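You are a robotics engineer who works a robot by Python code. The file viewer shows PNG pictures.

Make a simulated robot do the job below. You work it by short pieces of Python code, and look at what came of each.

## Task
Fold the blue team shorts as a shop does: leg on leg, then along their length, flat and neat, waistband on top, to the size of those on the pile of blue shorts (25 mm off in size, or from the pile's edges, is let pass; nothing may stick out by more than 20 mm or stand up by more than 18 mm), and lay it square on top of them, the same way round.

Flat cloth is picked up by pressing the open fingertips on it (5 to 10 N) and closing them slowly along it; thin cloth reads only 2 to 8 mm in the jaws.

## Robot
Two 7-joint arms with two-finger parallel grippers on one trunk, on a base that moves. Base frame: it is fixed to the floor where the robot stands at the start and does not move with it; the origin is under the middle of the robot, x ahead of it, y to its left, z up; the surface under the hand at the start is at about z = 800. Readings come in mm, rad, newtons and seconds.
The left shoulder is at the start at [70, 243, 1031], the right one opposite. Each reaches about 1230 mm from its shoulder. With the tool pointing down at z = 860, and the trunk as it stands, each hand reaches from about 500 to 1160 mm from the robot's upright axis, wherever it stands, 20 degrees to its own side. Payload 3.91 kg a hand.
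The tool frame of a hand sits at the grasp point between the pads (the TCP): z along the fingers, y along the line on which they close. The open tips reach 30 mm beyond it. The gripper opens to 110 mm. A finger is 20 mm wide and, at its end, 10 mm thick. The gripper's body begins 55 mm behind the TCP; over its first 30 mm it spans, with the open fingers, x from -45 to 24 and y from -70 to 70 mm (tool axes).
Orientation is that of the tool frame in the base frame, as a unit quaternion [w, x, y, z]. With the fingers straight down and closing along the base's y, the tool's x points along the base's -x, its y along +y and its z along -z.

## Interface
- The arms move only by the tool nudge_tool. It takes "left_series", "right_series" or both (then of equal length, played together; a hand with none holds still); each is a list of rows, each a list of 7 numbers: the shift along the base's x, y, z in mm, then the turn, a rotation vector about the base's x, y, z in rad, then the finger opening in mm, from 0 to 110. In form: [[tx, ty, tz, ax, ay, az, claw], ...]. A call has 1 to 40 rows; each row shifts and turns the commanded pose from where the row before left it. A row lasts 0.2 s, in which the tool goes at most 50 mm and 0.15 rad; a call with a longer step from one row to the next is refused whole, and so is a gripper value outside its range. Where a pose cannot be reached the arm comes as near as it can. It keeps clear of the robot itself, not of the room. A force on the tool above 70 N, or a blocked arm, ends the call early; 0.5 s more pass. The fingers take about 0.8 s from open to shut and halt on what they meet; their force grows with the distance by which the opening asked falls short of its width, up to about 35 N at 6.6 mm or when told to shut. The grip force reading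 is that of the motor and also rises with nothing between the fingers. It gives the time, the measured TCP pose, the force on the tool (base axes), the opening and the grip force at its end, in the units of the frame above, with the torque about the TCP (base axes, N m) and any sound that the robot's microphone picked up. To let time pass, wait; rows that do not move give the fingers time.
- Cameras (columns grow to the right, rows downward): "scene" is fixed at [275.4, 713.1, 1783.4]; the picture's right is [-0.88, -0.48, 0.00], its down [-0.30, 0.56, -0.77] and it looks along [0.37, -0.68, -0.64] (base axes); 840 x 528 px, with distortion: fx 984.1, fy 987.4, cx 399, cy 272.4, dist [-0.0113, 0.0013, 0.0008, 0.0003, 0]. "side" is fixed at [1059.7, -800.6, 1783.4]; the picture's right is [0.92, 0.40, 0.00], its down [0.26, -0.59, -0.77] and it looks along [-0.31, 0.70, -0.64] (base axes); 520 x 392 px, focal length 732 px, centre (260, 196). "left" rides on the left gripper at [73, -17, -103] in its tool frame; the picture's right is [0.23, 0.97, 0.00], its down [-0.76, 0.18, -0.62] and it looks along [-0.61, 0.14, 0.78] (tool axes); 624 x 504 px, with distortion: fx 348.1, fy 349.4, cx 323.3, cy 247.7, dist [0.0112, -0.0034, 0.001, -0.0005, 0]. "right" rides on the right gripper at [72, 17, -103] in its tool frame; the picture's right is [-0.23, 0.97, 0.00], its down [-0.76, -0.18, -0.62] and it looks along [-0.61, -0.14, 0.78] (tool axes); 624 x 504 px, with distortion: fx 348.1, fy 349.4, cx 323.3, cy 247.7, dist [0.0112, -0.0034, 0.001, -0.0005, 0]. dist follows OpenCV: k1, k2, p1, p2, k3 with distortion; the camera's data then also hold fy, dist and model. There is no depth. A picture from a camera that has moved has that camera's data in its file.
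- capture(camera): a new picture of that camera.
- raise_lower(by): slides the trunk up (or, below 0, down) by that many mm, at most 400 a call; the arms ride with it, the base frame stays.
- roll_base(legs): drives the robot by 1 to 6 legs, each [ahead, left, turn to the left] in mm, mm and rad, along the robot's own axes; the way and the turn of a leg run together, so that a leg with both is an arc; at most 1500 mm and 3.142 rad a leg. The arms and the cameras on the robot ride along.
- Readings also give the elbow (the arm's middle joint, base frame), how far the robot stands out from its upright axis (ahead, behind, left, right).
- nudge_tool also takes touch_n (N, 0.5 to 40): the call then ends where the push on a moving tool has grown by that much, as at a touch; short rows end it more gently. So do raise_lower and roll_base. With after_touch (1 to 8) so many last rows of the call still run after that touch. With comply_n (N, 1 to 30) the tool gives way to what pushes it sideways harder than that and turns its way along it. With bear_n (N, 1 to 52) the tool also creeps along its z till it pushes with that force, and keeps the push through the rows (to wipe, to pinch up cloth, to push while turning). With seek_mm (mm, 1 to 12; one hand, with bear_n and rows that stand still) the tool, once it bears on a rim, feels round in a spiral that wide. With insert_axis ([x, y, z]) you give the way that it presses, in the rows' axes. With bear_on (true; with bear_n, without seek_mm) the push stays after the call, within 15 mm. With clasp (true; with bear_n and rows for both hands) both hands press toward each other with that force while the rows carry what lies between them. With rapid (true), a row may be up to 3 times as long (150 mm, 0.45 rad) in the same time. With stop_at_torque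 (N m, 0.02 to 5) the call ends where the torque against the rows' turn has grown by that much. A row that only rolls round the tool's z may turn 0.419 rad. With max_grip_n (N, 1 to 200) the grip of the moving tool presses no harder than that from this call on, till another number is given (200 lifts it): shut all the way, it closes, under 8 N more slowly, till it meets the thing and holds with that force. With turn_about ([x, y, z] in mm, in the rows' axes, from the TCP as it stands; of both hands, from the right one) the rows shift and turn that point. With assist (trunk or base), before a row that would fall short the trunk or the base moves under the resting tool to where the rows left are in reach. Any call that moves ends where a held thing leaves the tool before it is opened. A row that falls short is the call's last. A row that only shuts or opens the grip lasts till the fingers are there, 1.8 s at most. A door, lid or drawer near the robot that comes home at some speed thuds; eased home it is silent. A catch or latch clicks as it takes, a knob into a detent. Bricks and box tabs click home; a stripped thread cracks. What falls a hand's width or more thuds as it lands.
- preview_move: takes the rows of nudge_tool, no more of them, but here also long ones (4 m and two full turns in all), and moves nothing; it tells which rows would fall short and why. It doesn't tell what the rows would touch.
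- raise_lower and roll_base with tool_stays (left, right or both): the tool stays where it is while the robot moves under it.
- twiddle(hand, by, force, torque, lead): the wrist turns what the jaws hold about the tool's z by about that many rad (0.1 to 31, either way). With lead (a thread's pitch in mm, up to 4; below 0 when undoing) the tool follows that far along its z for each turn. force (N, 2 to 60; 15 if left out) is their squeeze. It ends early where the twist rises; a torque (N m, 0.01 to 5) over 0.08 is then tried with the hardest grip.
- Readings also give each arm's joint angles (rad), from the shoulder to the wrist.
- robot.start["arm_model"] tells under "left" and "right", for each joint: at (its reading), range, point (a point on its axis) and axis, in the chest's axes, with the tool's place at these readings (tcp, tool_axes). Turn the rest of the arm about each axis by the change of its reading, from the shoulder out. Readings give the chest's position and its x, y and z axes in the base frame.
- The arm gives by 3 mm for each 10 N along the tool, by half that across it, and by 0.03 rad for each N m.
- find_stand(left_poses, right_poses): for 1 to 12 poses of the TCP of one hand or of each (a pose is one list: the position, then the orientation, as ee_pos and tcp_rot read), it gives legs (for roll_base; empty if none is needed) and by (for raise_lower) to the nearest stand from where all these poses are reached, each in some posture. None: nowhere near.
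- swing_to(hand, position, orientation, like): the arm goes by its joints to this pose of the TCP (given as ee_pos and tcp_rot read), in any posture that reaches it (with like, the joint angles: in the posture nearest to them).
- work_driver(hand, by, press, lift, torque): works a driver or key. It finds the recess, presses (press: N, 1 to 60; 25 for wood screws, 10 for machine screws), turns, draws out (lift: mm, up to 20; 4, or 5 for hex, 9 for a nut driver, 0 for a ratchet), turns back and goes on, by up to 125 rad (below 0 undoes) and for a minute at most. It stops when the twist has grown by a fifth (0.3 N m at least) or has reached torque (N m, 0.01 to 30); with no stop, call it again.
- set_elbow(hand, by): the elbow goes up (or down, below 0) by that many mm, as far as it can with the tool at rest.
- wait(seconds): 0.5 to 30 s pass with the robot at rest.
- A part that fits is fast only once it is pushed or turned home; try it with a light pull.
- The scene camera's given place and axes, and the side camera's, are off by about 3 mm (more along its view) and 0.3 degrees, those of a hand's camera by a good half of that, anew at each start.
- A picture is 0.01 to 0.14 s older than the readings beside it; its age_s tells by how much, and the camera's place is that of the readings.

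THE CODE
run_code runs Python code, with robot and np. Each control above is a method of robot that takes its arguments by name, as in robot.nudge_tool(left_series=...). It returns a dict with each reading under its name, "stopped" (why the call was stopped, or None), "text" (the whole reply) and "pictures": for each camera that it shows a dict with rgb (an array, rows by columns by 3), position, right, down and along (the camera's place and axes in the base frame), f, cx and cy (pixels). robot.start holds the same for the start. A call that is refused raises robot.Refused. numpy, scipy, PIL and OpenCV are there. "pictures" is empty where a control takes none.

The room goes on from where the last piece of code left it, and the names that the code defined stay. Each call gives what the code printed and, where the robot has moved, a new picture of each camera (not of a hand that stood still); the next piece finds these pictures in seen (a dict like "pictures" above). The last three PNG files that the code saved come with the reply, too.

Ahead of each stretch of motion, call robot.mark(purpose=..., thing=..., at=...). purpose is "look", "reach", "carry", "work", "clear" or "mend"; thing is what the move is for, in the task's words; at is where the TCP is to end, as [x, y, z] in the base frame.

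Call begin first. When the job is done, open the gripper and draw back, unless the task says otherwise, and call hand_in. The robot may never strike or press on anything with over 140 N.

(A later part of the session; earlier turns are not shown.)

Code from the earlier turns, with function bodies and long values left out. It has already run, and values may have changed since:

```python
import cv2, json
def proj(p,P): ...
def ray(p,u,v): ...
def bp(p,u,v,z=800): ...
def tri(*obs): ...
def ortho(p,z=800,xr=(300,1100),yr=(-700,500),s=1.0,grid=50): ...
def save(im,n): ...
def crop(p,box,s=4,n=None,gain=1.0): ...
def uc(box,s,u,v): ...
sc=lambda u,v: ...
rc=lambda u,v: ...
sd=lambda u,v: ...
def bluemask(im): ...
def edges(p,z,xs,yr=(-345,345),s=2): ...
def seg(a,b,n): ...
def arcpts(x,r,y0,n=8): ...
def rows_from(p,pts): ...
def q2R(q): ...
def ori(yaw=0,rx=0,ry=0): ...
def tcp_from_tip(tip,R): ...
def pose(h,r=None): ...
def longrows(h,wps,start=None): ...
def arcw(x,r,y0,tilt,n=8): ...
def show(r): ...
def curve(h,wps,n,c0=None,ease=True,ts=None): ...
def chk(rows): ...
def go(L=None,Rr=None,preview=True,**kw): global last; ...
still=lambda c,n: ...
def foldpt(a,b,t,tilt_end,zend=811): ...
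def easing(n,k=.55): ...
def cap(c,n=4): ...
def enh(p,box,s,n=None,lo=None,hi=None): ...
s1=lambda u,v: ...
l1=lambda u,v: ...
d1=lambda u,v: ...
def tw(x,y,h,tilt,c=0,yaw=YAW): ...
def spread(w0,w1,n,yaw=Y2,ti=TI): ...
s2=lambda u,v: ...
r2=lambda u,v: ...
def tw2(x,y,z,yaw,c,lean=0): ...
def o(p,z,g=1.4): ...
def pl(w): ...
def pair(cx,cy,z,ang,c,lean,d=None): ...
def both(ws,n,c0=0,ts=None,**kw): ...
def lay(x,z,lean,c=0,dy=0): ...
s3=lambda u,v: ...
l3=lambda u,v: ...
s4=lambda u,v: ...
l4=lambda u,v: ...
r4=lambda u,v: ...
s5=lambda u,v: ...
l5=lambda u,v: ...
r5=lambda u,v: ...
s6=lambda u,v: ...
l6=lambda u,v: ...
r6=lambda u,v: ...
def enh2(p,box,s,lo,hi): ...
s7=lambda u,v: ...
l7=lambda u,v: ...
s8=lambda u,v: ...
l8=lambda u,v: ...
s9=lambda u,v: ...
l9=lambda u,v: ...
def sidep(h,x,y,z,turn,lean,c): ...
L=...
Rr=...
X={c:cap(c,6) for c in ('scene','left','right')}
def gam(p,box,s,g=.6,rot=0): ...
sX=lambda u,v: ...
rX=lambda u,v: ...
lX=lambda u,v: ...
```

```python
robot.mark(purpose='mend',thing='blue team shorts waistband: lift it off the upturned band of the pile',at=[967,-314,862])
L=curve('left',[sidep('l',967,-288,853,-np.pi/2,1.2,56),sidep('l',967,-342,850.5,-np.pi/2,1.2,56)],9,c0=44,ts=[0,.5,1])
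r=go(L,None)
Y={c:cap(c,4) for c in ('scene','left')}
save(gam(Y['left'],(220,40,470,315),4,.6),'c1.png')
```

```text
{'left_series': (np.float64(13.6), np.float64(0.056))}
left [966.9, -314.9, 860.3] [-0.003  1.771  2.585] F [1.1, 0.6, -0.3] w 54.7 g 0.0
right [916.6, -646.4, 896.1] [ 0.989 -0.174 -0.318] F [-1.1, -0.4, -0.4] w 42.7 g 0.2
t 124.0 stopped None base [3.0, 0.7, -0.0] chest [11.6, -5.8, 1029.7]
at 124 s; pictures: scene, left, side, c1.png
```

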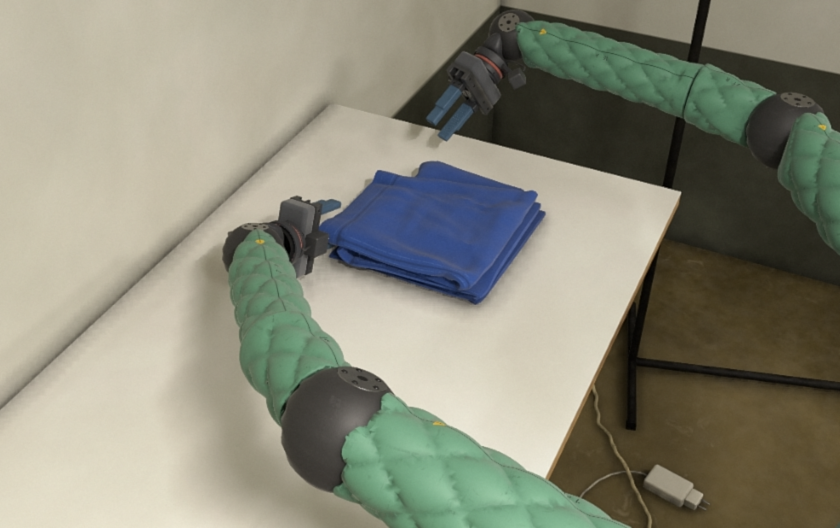

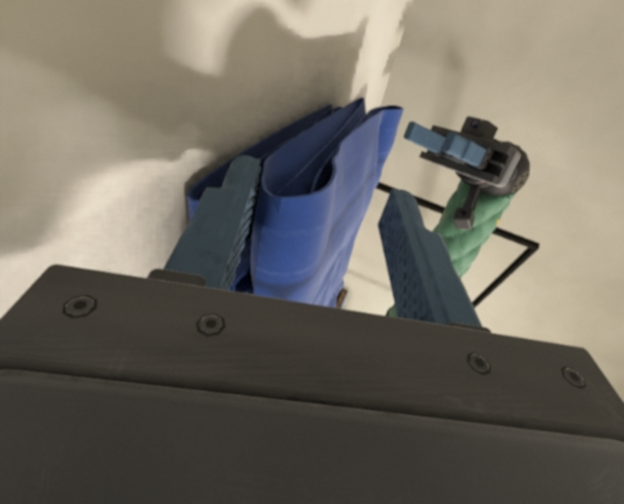

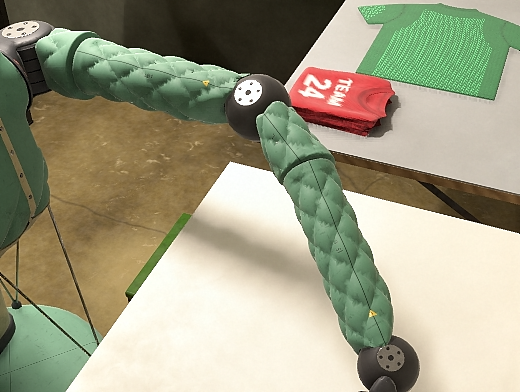

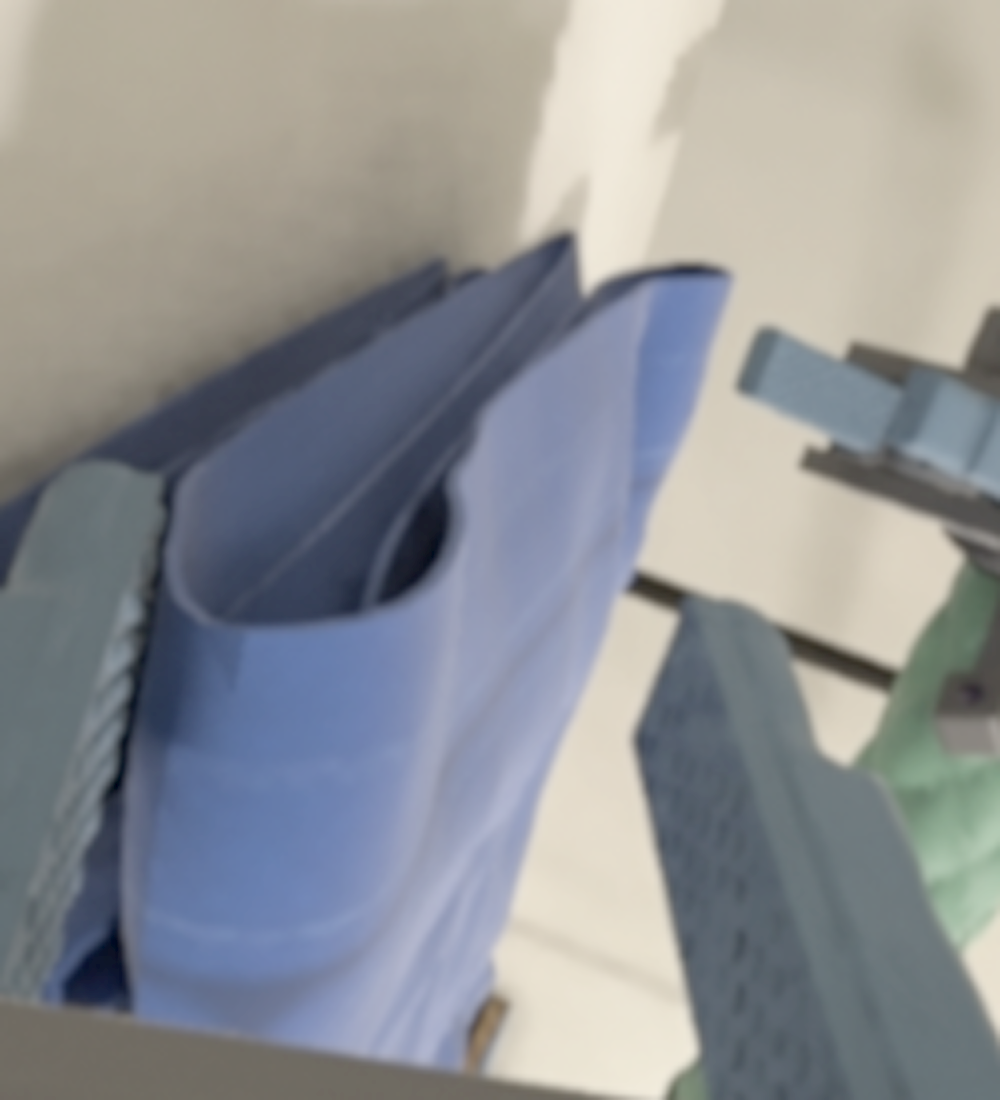

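```python
rows=[[0,0,0,0,0,0,w] for w in (44,32,22,12,4,0,0)]
last=robot.nudge_tool(left_series=rows); show(last)
L=curve('left',[sidep('l',963,-345,880,-np.pi/2,1.25,0),sidep('l',956,-350,908,-np.pi/2,1.3,0)],6,c0=0)
r=go(L,None)
Y={c:cap(c,4) for c in ('scene','left','right')}
save(gam(Y['left'],(130,20,470,315),3.5,.55),'c1.png')
save(gam(Y['right'],(150,0,480,150),4.2,.55),'c2.png')
```

```text
left [967.2, -314.5, 860.5] [-0.003  1.774  2.586] F [1.1, 1.1, -0.4] w 8.6 g 35.0
right [916.6, -646.2, 896.3] [ 0.989 -0.174 -0.318] F [-1.1, -0.4, -0.5] w 42.7 g 0.0
t 126.6 stopped None base [3.0, 0.7, -0.0] chest [11.5, -5.7, 1029.7]
{'left_series': (np.float64(11.8), np.float64(0.021))}
left [955.5, -320.9, 915.6] [0.006 1.901 2.501] F [1.0, 0.9, -1.3] w 8.6 g 34.8
right [916.6, -646.2, 896.2] [ 0.989 -0.174 -0.318] F [-1.2, -0.3, -0.3] w 42.7 g 0.0
t 128.3 stopped None base [3.0, 0.7, -0.0] chest [11.5, -5.7, 1030.6]
at 129 s; pictures: scene, left, side, c1.png, c2.png
```

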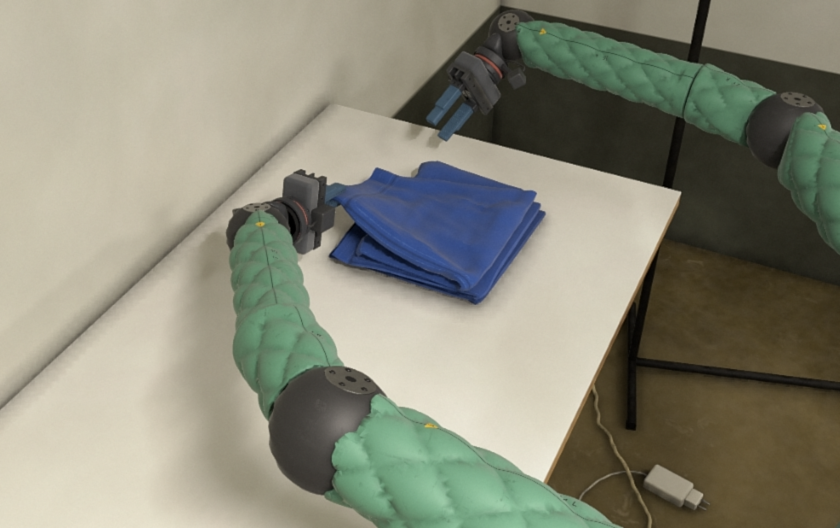

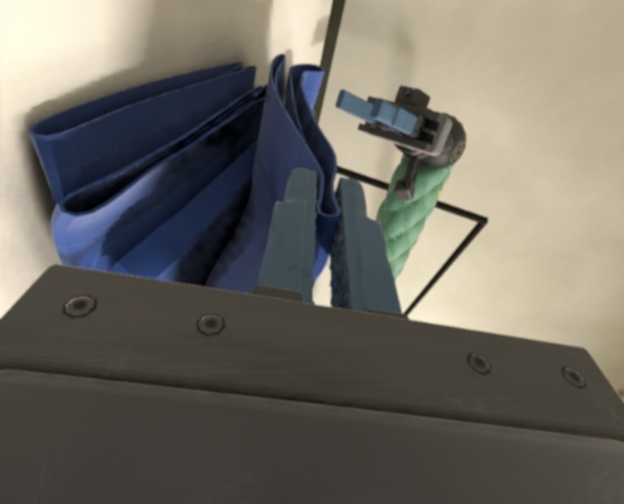

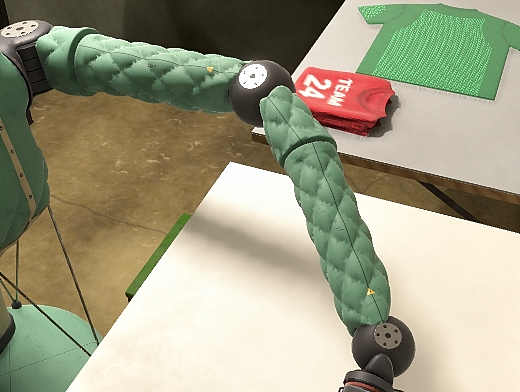

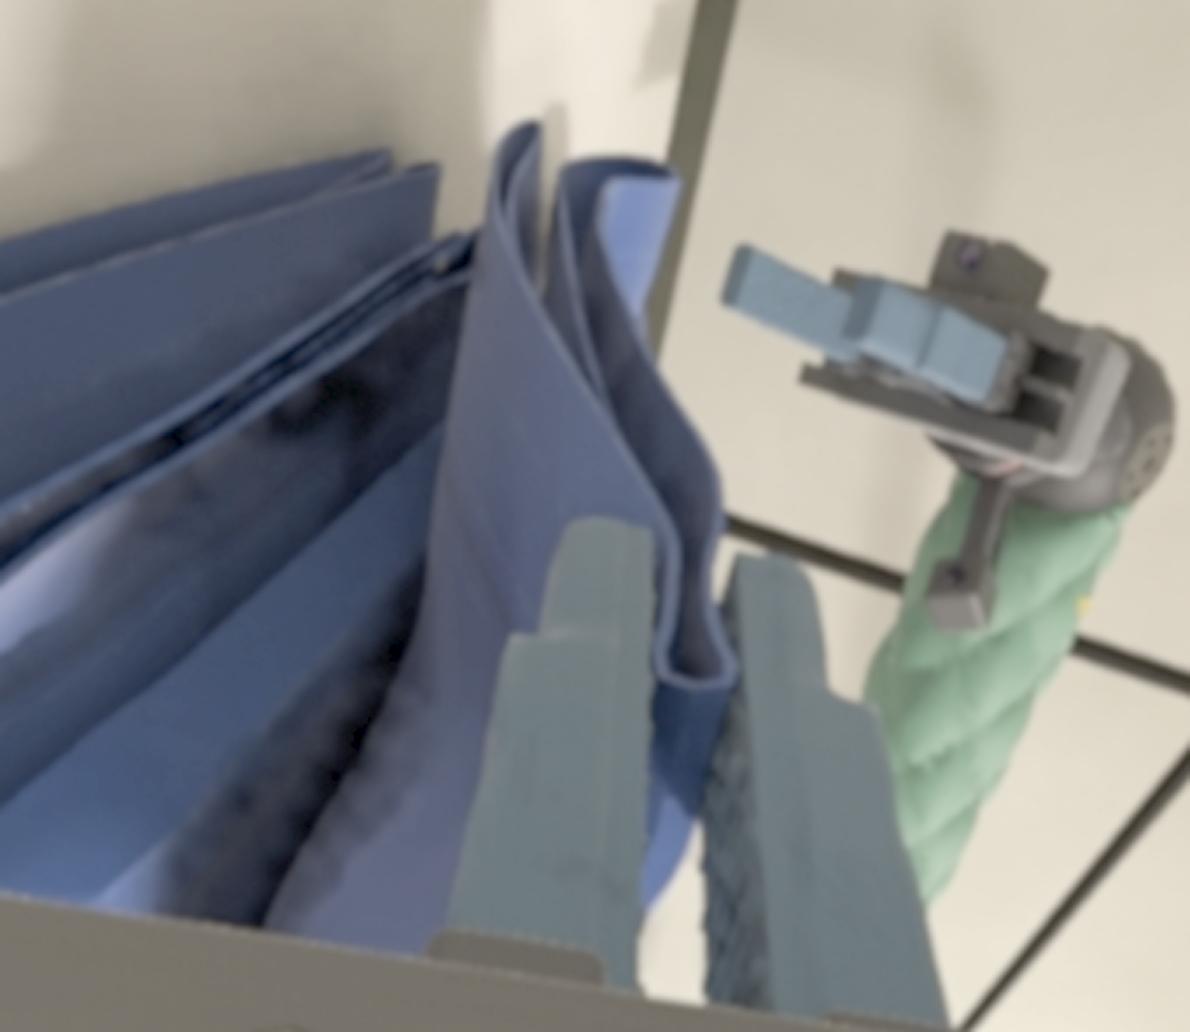

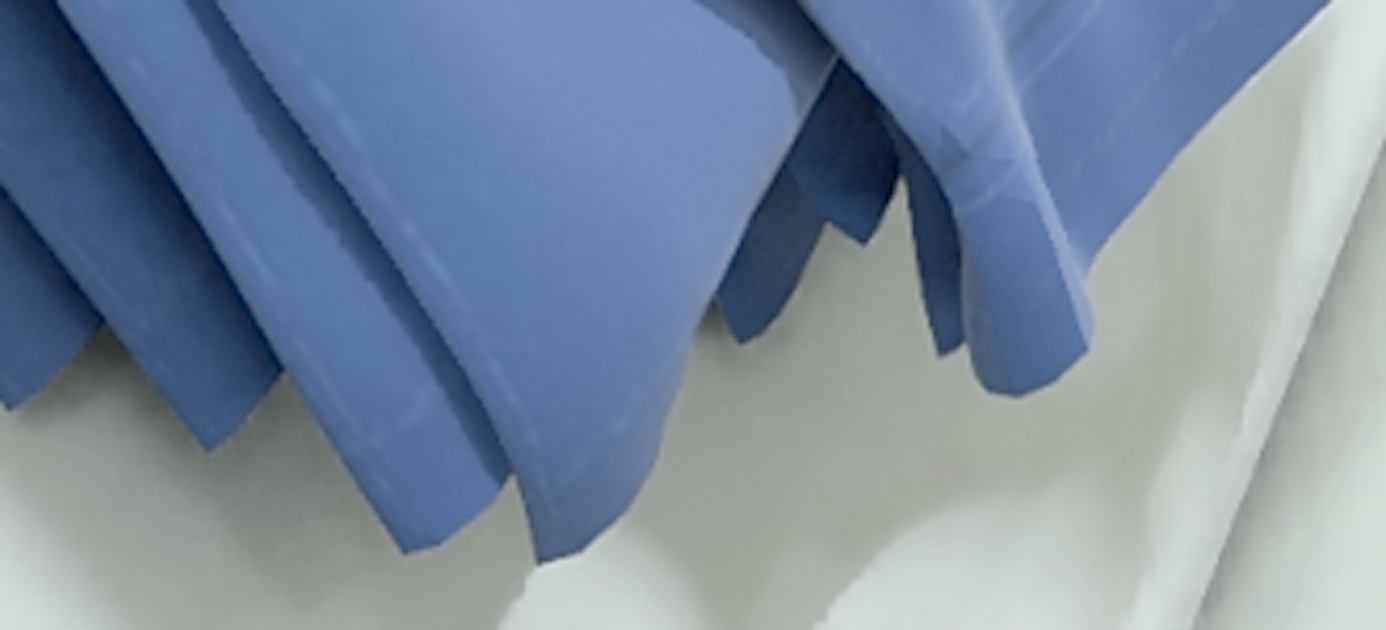

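```python
save(gam(Y['scene'],(315,160,470,290),8,.6),'c3.png')
robot.mark(purpose='mend',thing='blue team shorts waistband: lay it back on the pile',at=[966,-312,854])
L=curve('left',[sidep('l',962,-344,878,-np.pi/2,1.22,0),sidep('l',967,-340,843,-np.pi/2,1.15,0)],7,c0=0)
r=go(L,None)
robot.mark(purpose='clear',thing='blue team shorts waistband',at=[990,-255,875])
L=[sidep('l',967,-340,843,-np.pi/2,1.15,18),sidep('l',968,-339,844,-np.pi/2,1.15,30),sidep('l',972,-333,845,-np.pi/2,1.15,38),sidep('l',980,-321,847,-np.pi/2,1.15,42),sidep('l',988,-303,851,-np.pi/2,1.13,42),sidep('l',992,-283,862,-np.pi/2,1.08,42)]
r=go(L,None)
Z={c:cap(c,4) for c in ('scene','left','right')}
save(gam(Z['left'],(200,40,470,315),3.8,.55),'c1.png')
save(gam(Z['right'],(150,0,480,150),4.2,.55),'c2.png')
```

```text
{'left_series': (np.float64(11.2), np.float64(0.03))}
left [966.6, -313.0, 855.3] [ 0.    -1.704 -2.637] F [1.0, 0.8, -0.2] w 8.6 g 35.5
right [916.7, -646.3, 896.2] [ 0.989 -0.174 -0.318] F [-1.0, -0.2, -0.3] w 42.7 g 0.0
t 130.8 stopped None base [3.0, 0.7, -0.0] chest [11.6, -5.9, 1030.6]
{'left_series': (np.float64(23.3), np.float64(0.05))}
left [992.0, -256.7, 876.0] [ 0.006 -1.62  -2.691] F [0.9, 1.0, -0.3] w 42.2 g 0.0
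right [916.1, -646.5, 896.7] [ 0.989 -0.174 -0.318] F [-1.0, 0.0, 0.0] w 42.7 g 0.0
t 132.4 stopped None base [2.9, 0.7, -0.0] chest [11.1, -5.3, 1028.9]
at 132 s; pictures: scene, left, side, c3.png, c1.png, c2.png
```

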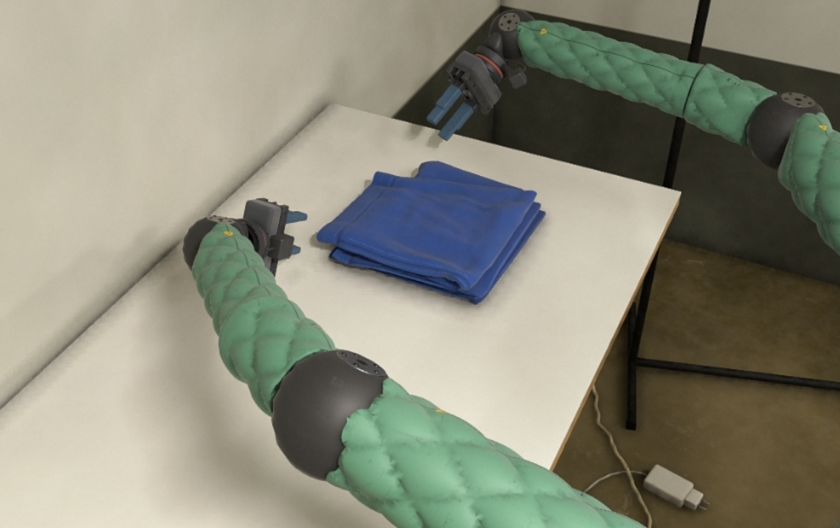

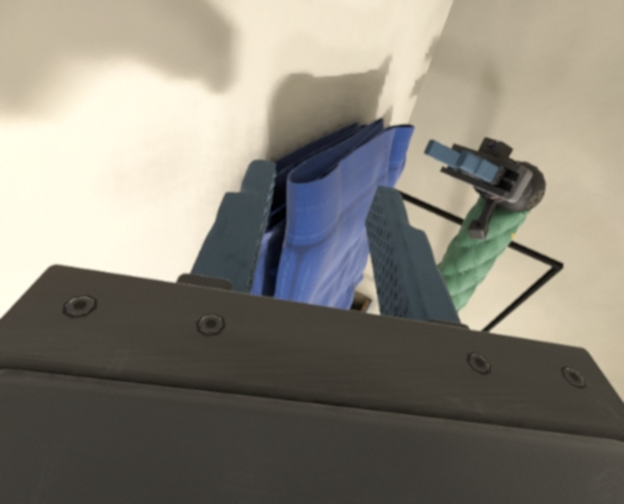

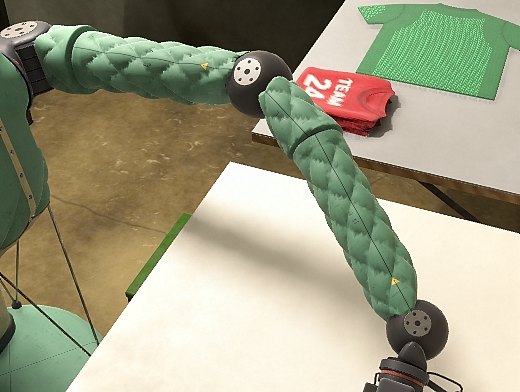

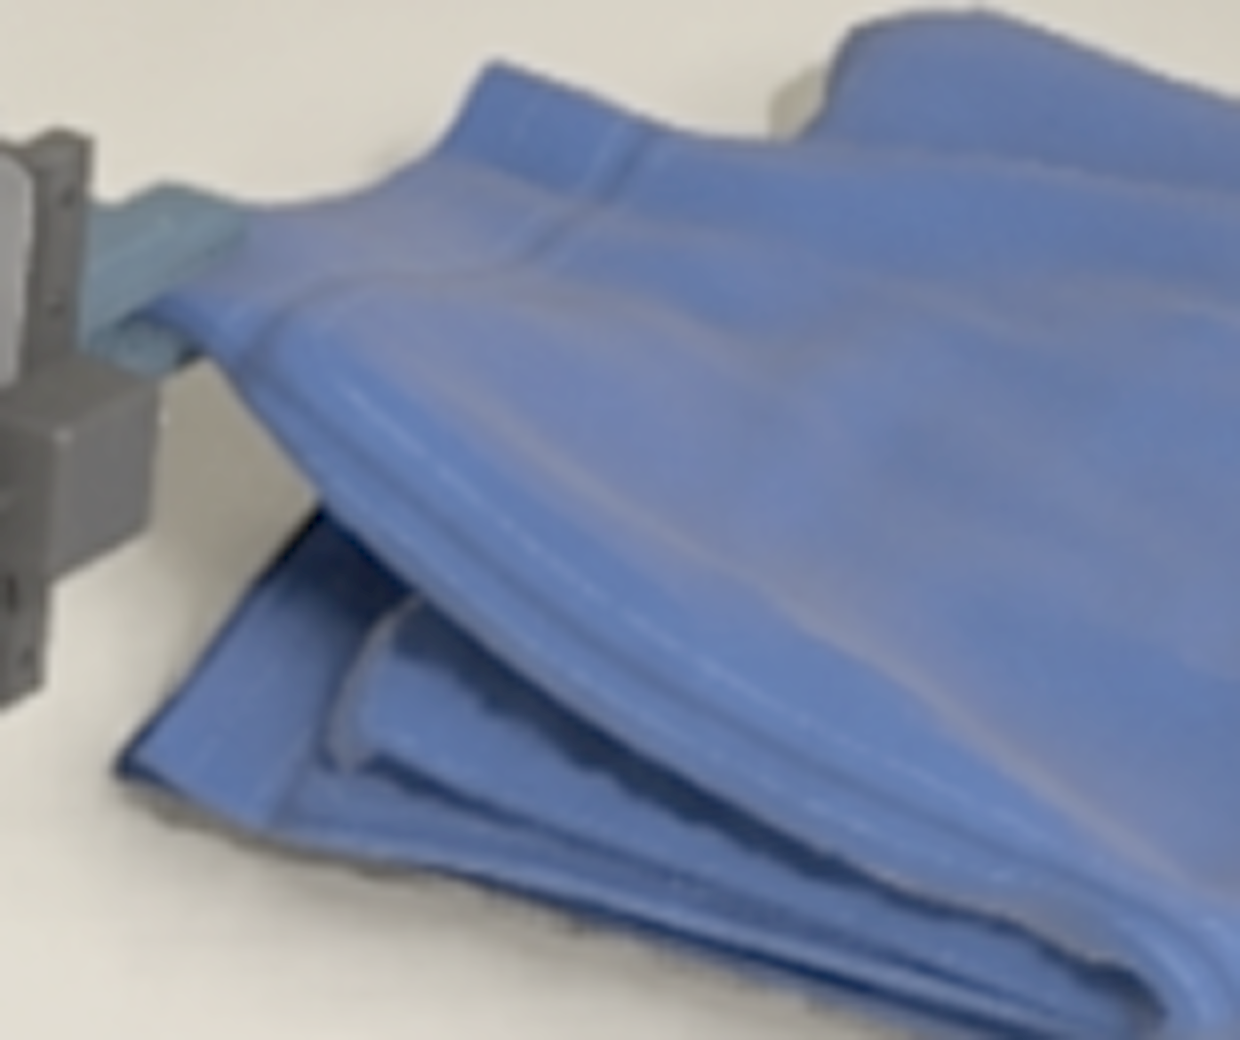

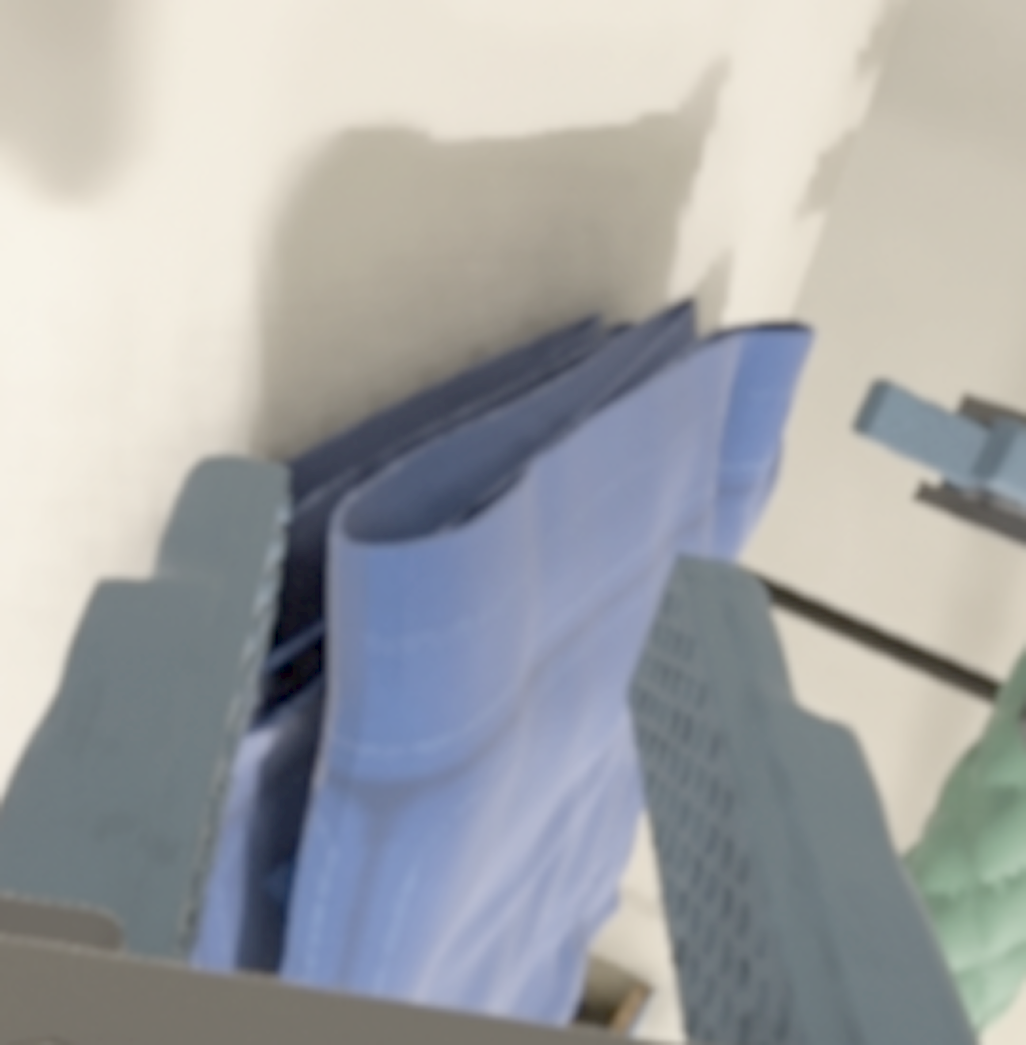

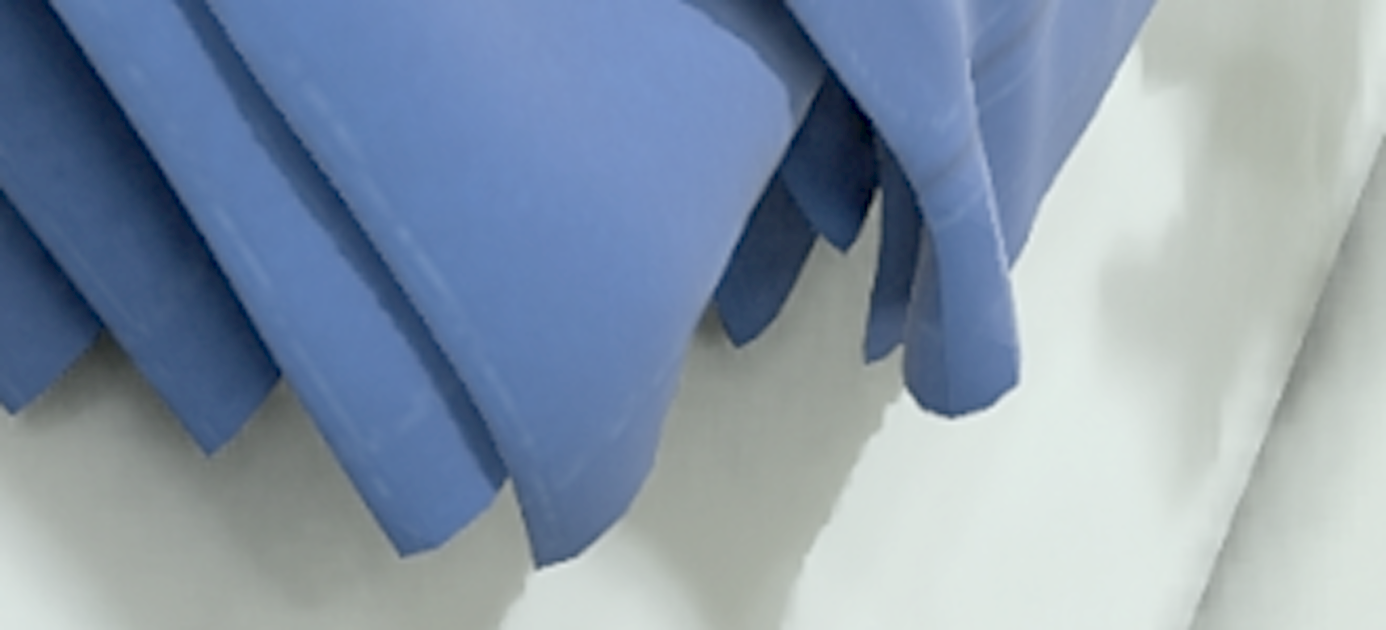

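```python
Z={c:cap(c,8) for c in ('scene','left','right')}
sZ=lambda u,v:(Z['scene'],*uc((305,150),5.2,u,v)); rZ=lambda u,v:(Z['right'],*uc((150,0),4.2,u,v)); lZ=lambda u,v:(Z['left'],*uc((200,40),3.8,u,v))
save(gam(Z['scene'],(305,150,560,315),5.2,.7),'c1.png')
save(enh2(Z['scene'],(305,150,560,315),5.2,60,150),'c2.png')
print('outer tab',tri((Z['scene'],376,172.5),lZ(812,328)),tri(lZ(812,328),rZ(1018,382)))
print('outer low',tri(lZ(692,300),rZ(868,362)))
print('tube',tri((Z['scene'],317,236),lZ(375,542)))
print('seam node',tri((Z['scene'],338,241),lZ(378,805)))
print(Z['left']['position'],Z['right']['position'])
```

```text
outer tab (array([ 974.00056916, -491.27498381,  853.27058714]), [array([-0.2, -0.8]), array([-1.5,  0.4])]) (array([ 972.10641003, -500.63790844,  852.66982765]), [array([-0.2,  0.1]), array([0.2, 0.3])])
outer low (array([ 969.53547544, -495.82250767,  822.62868716]), [array([ 0.1, -0.2]), array([-0.1, -0.2])])
tube (array([ 976.98162107, -308.32004464,  838.92471356]), [array([ 0.1, -0. ]), array([ 0., -0.])])
seam node (array([ 935.94040324, -305.25251941,  848.24095451]), [array([ 0.1, -1.1]), array([-2.7,  0.3])])
[1065.3 -158.5  910.3] [ 821.4 -694.2  965.8]
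at 132 s; pictures: c1.png, c2.png
```

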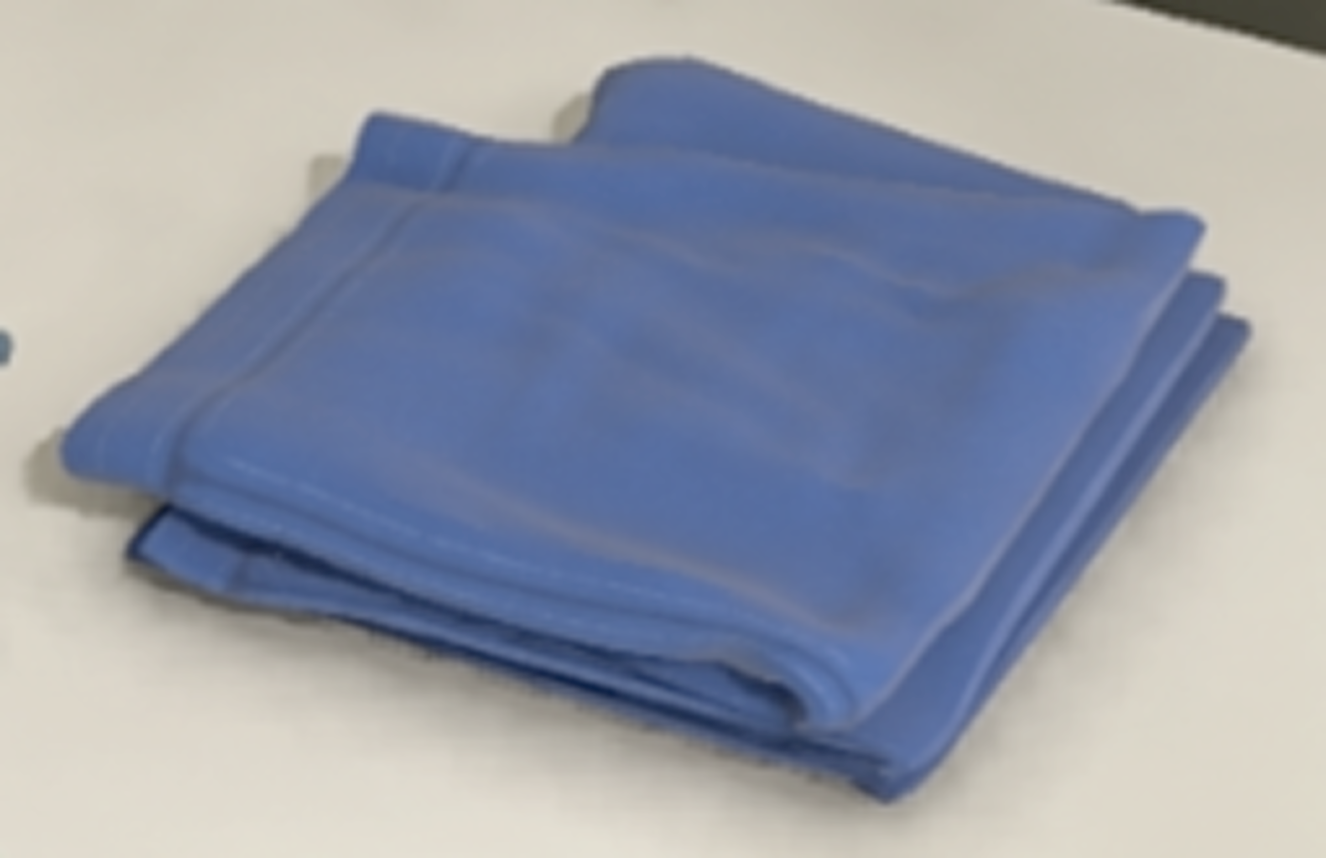

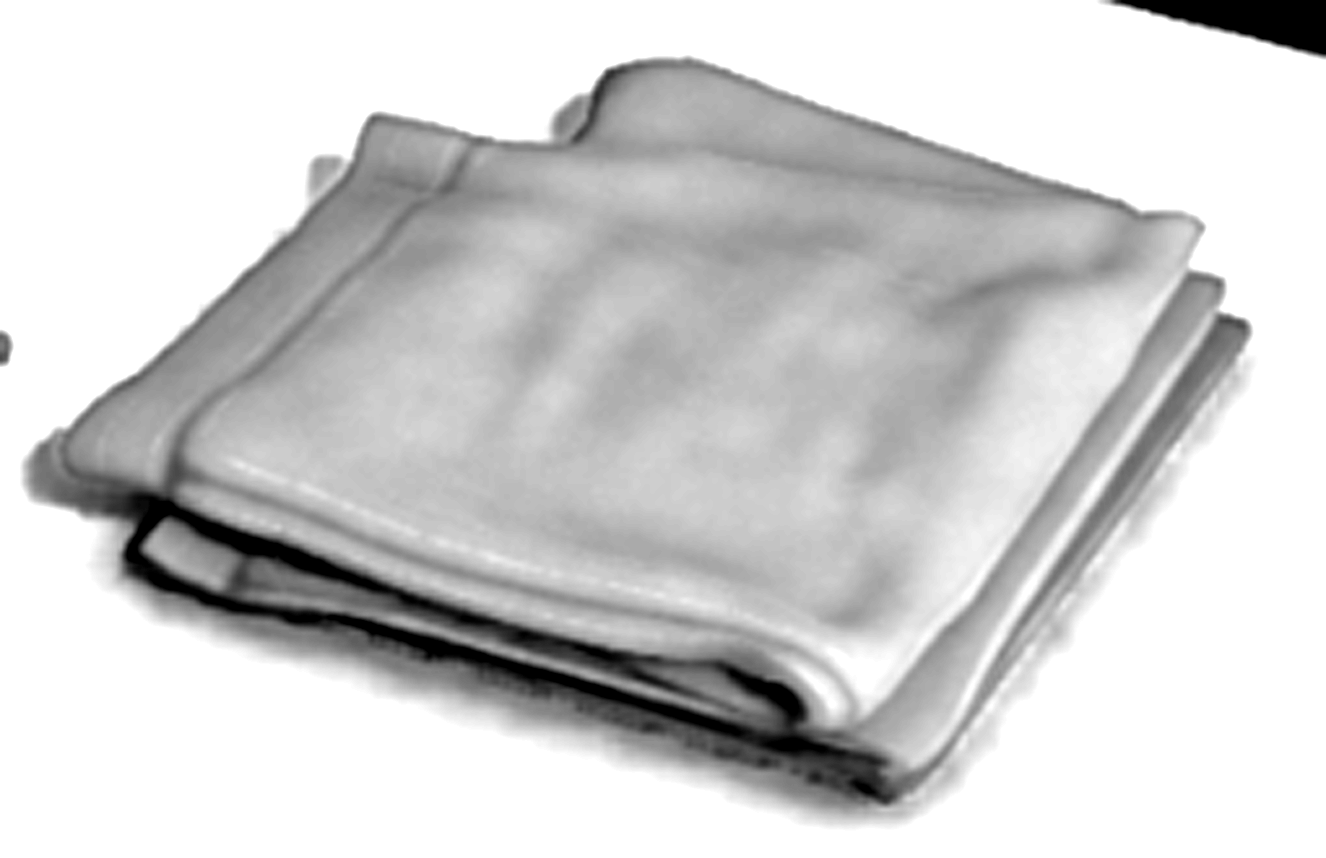

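```python
for z in (828,836): print(z,'fold L',bp(*sZ(868,712),z).round(),'fold R',bp(*sZ(1203,228),z).round())
robot.mark(purpose='reach',thing='folded blue team shorts, waistband edge',at=[997,-397,850])
def vert(x,y,z,yaw,c): return (tcp_from_tip([x,y,z],ori(yaw)),ori(yaw),c)
L=curve('left',[sidep('l',950,-235,868,-np.pi/2,1.08,70),sidep('l',905,-215,866,-np.pi/2,1.1,90),sidep('l',870,-205,866,-np.pi/2,1.1,100)],15,c0=42,ts=[0,.35,.7,1])
Rr=curve('right',[sidep('r',975,-520,915,1.4,.55,75),vert(999,-402,880,0,104),vert(998,-397,820,0,104)],15,c0=43,ts=[0,.36,.76,1])
r=go(L,Rr)
AA={c:cap(c,6) for c in ('scene','left','right')}
save(gam(AA['left'],(200,0,470,315),3.5,.55),'c1.png')
```

```text
828 fold L [ 716. -325.  828.] fold R [ 723. -596.  828.]
836 fold L [ 712. -317.  836.] fold R [ 719. -585.  836.]
{'left_series': (np.float64(12.9), np.float64(0.005)), 'right_series': (np.float64(37.6), np.float64(0.122))}
left [870.4, -178.3, 879.9] [-0.003 -1.634 -2.678] F [1.4, 0.5, 0.4] w 98.3 g 0.0
right [998.4, -396.4, 849.3] [0.006 0.004 0.   ] F [0.0, 0.1, 0.0] w 103.7 g 0.0
t 135.7 stopped None base [3.0, 0.7, -0.0] chest [12.5, -2.6, 1029.8]
at 136 s; pictures: scene, right, left, side, c1.png
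```

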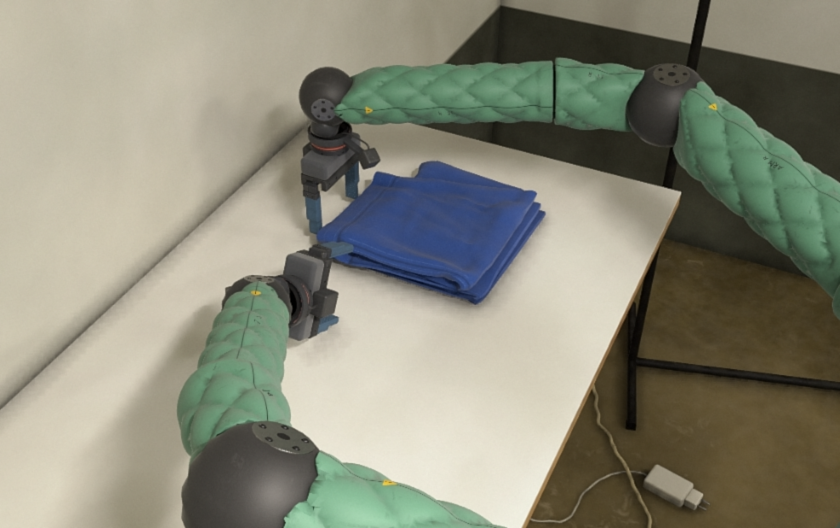

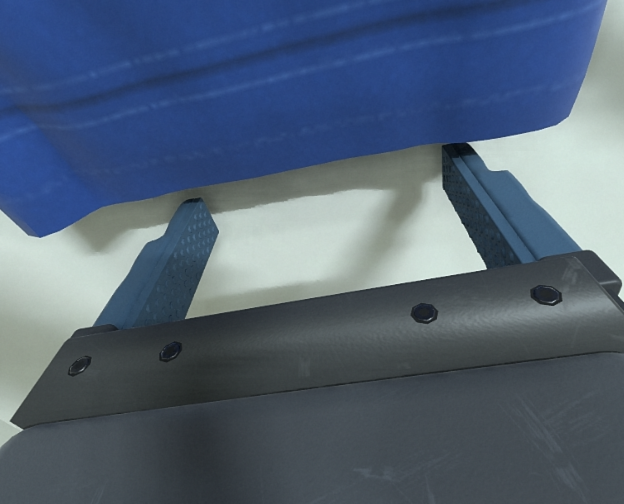

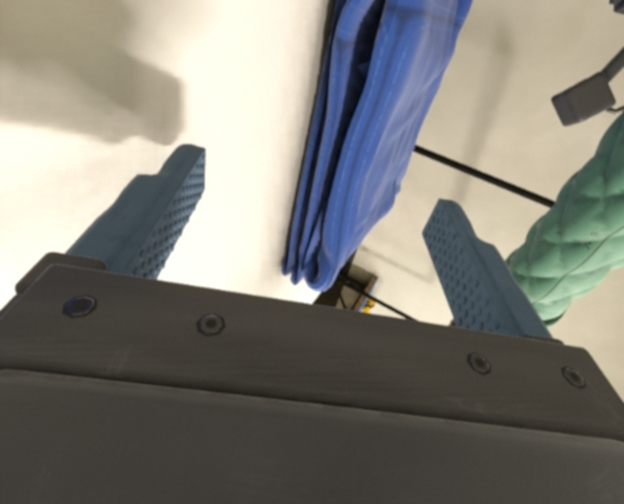

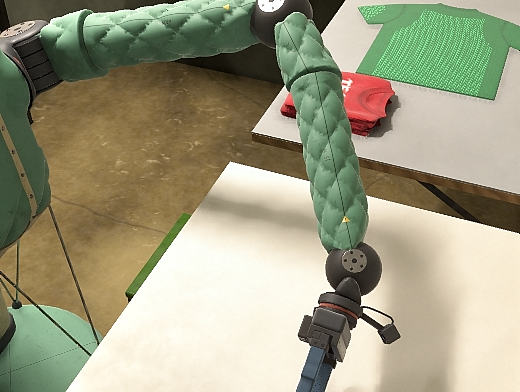

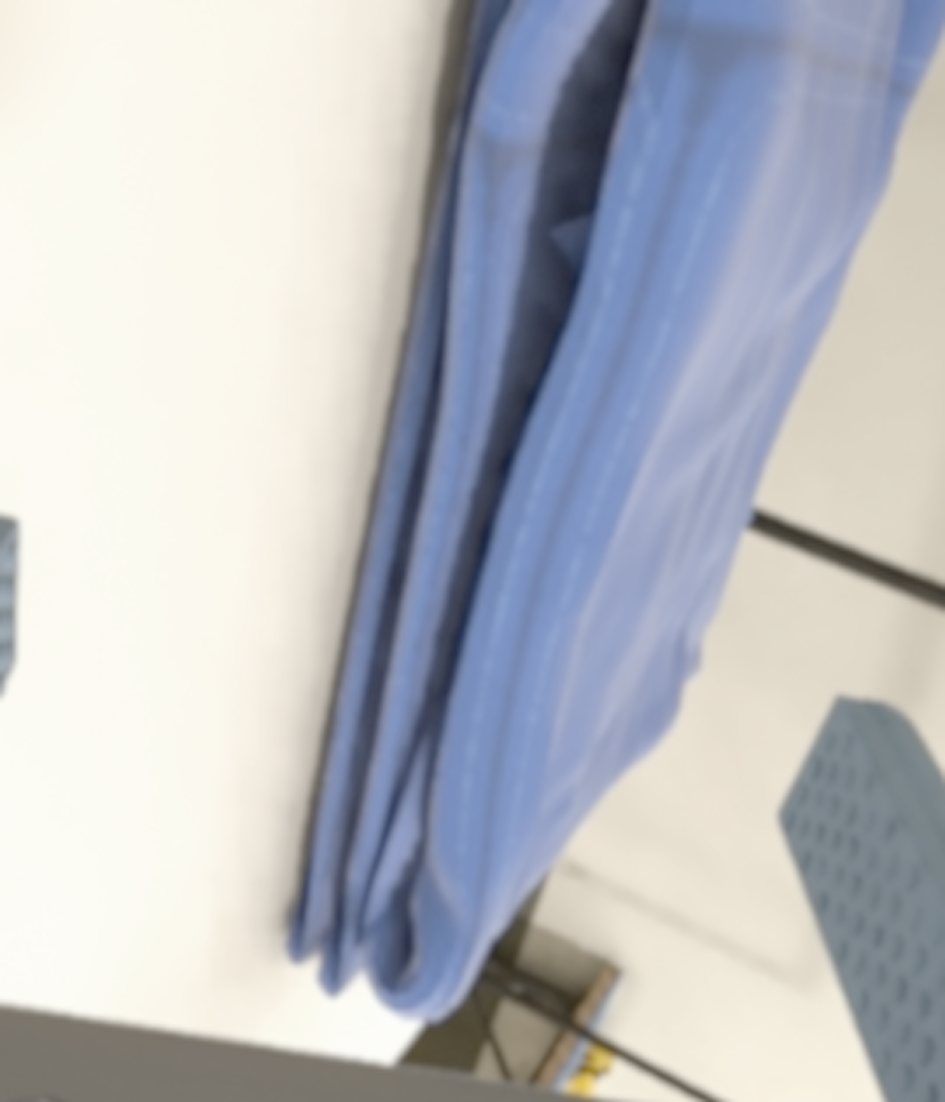

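```python
def vplane(p,y,xr=(680,1000),zr=(790,880),s=4.5,g=.55):
    xs=np.arange(xr[1],xr[0],-1/s); zs=np.arange(zr[1],zr[0],-1/s)
    Zg,Xg=np.meshgrid(zs,xs,indexing='ij'); Yg=y(Xg) if callable(y) else np.full_like(Xg,y)
    uv=proj(p,np.stack([Xg,Yg,Zg],-1)).astype(np.float32)
    im=cv2.remap(np.ascontiguousarray(p['rgb']),uv[...,0],uv[...,1],cv2.INTER_CUBIC)
    im=((im/255.)**g*255).astype(np.uint8); ov=im.copy()
    for z in range(zr[0],zr[1],10): cv2.line(ov,(0,int((zr[1]-z)*s)),(im.shape[1],int((zr[1]-z)*s)),(255,255,0),1)
    for x in range(xr[0],xr[1],20): cv2.line(ov,(int((xr[1]-x)*s),0),(int((xr[1]-x)*s),im.shape[0]),(255,255,0),1)
    im=cv2.addWeighted(im,.75,ov,.25,0)
    for z in range(zr[0],zr[1],10): cv2.putText(im,str(z),(2,int((zr[1]-z)*s)-2),0,.4,(255,0,0),1)
    for x in range(xr[0],xr[1],20): cv2.putText(im,str(x),(int((xr[1]-x)*s)+2,12),0,.4,(255,0,0),1)
    return im
yp=lambda x:-311+(x-830)*0.025
save(np.vstack([vplane(AA['left'],yp),vplane(Z['scene'],yp)]),'c1.png')
```

```text
at 136 s; pictures: c1.png
```

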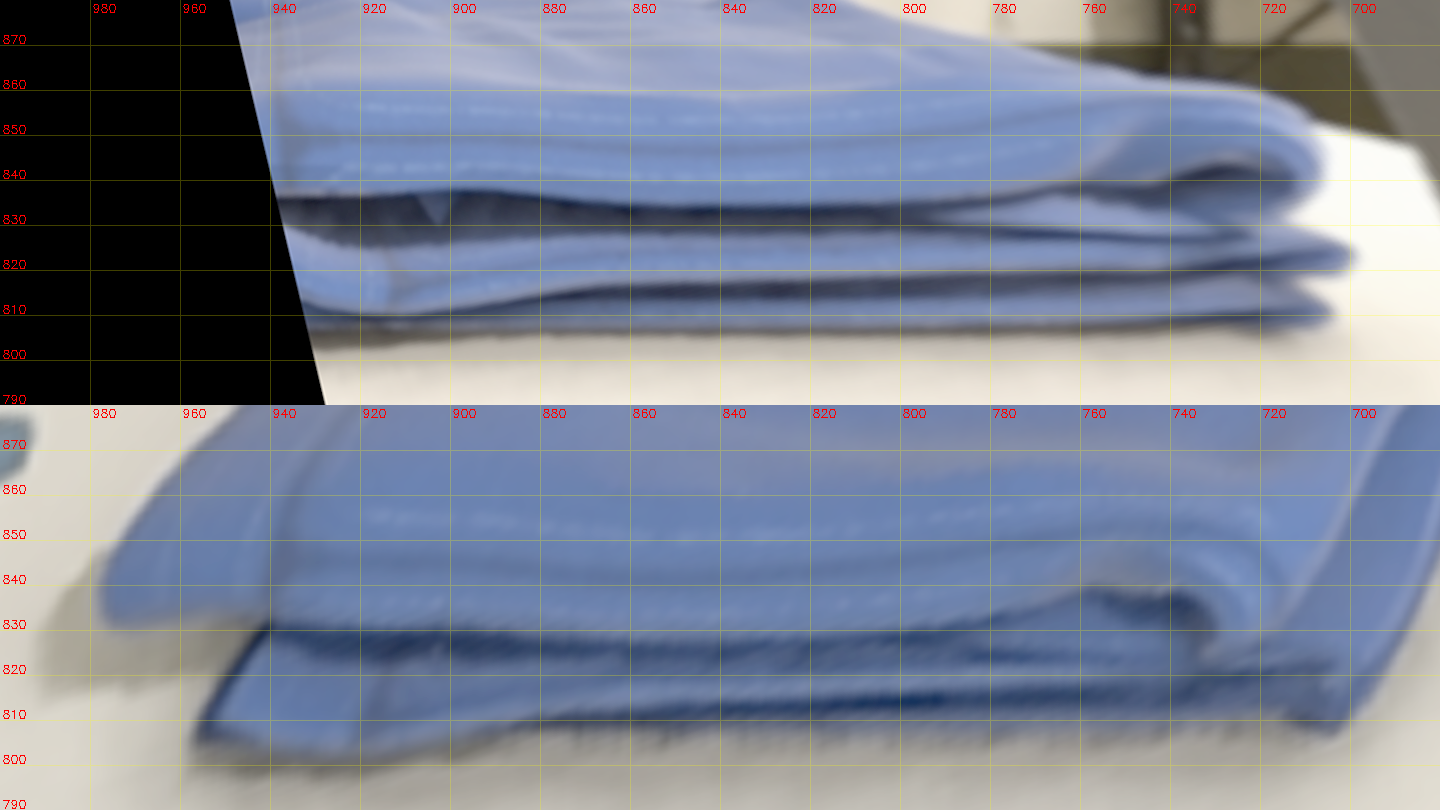

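```python
robot.mark(purpose='work',thing='folded blue team shorts: square the waistband edge with the pile',at=[973,-397,849])
Rr=curve('right',[vert(972,-396,819,0,104)],7,c0=104)
r=go(None,Rr)
AB={c:cap(c,6) for c in ('scene','left','right')}
save(np.vstack([vplane(AB['left'],yp),vplane(AB['scene'],yp)]),'c1.png')
```

```text
{'right_series': (np.float64(4.8), np.float64(0.001))}
left [870.3, -178.0, 880.1] [-0.003 -1.634 -2.678] F [1.5, 0.5, -0.1] w 98.3 g 0.1
right [972.1, -395.8, 849.5] [-0.002 -0.002  0.   ] F [0.6, 0.1, -0.4] w 103.7 g 0.0
t 137.5 stopped None base [3.0, 0.7, -0.0] chest [12.3, -2.6, 1029.8]
at 138 s; pictures: scene, right, side, c1.png
```

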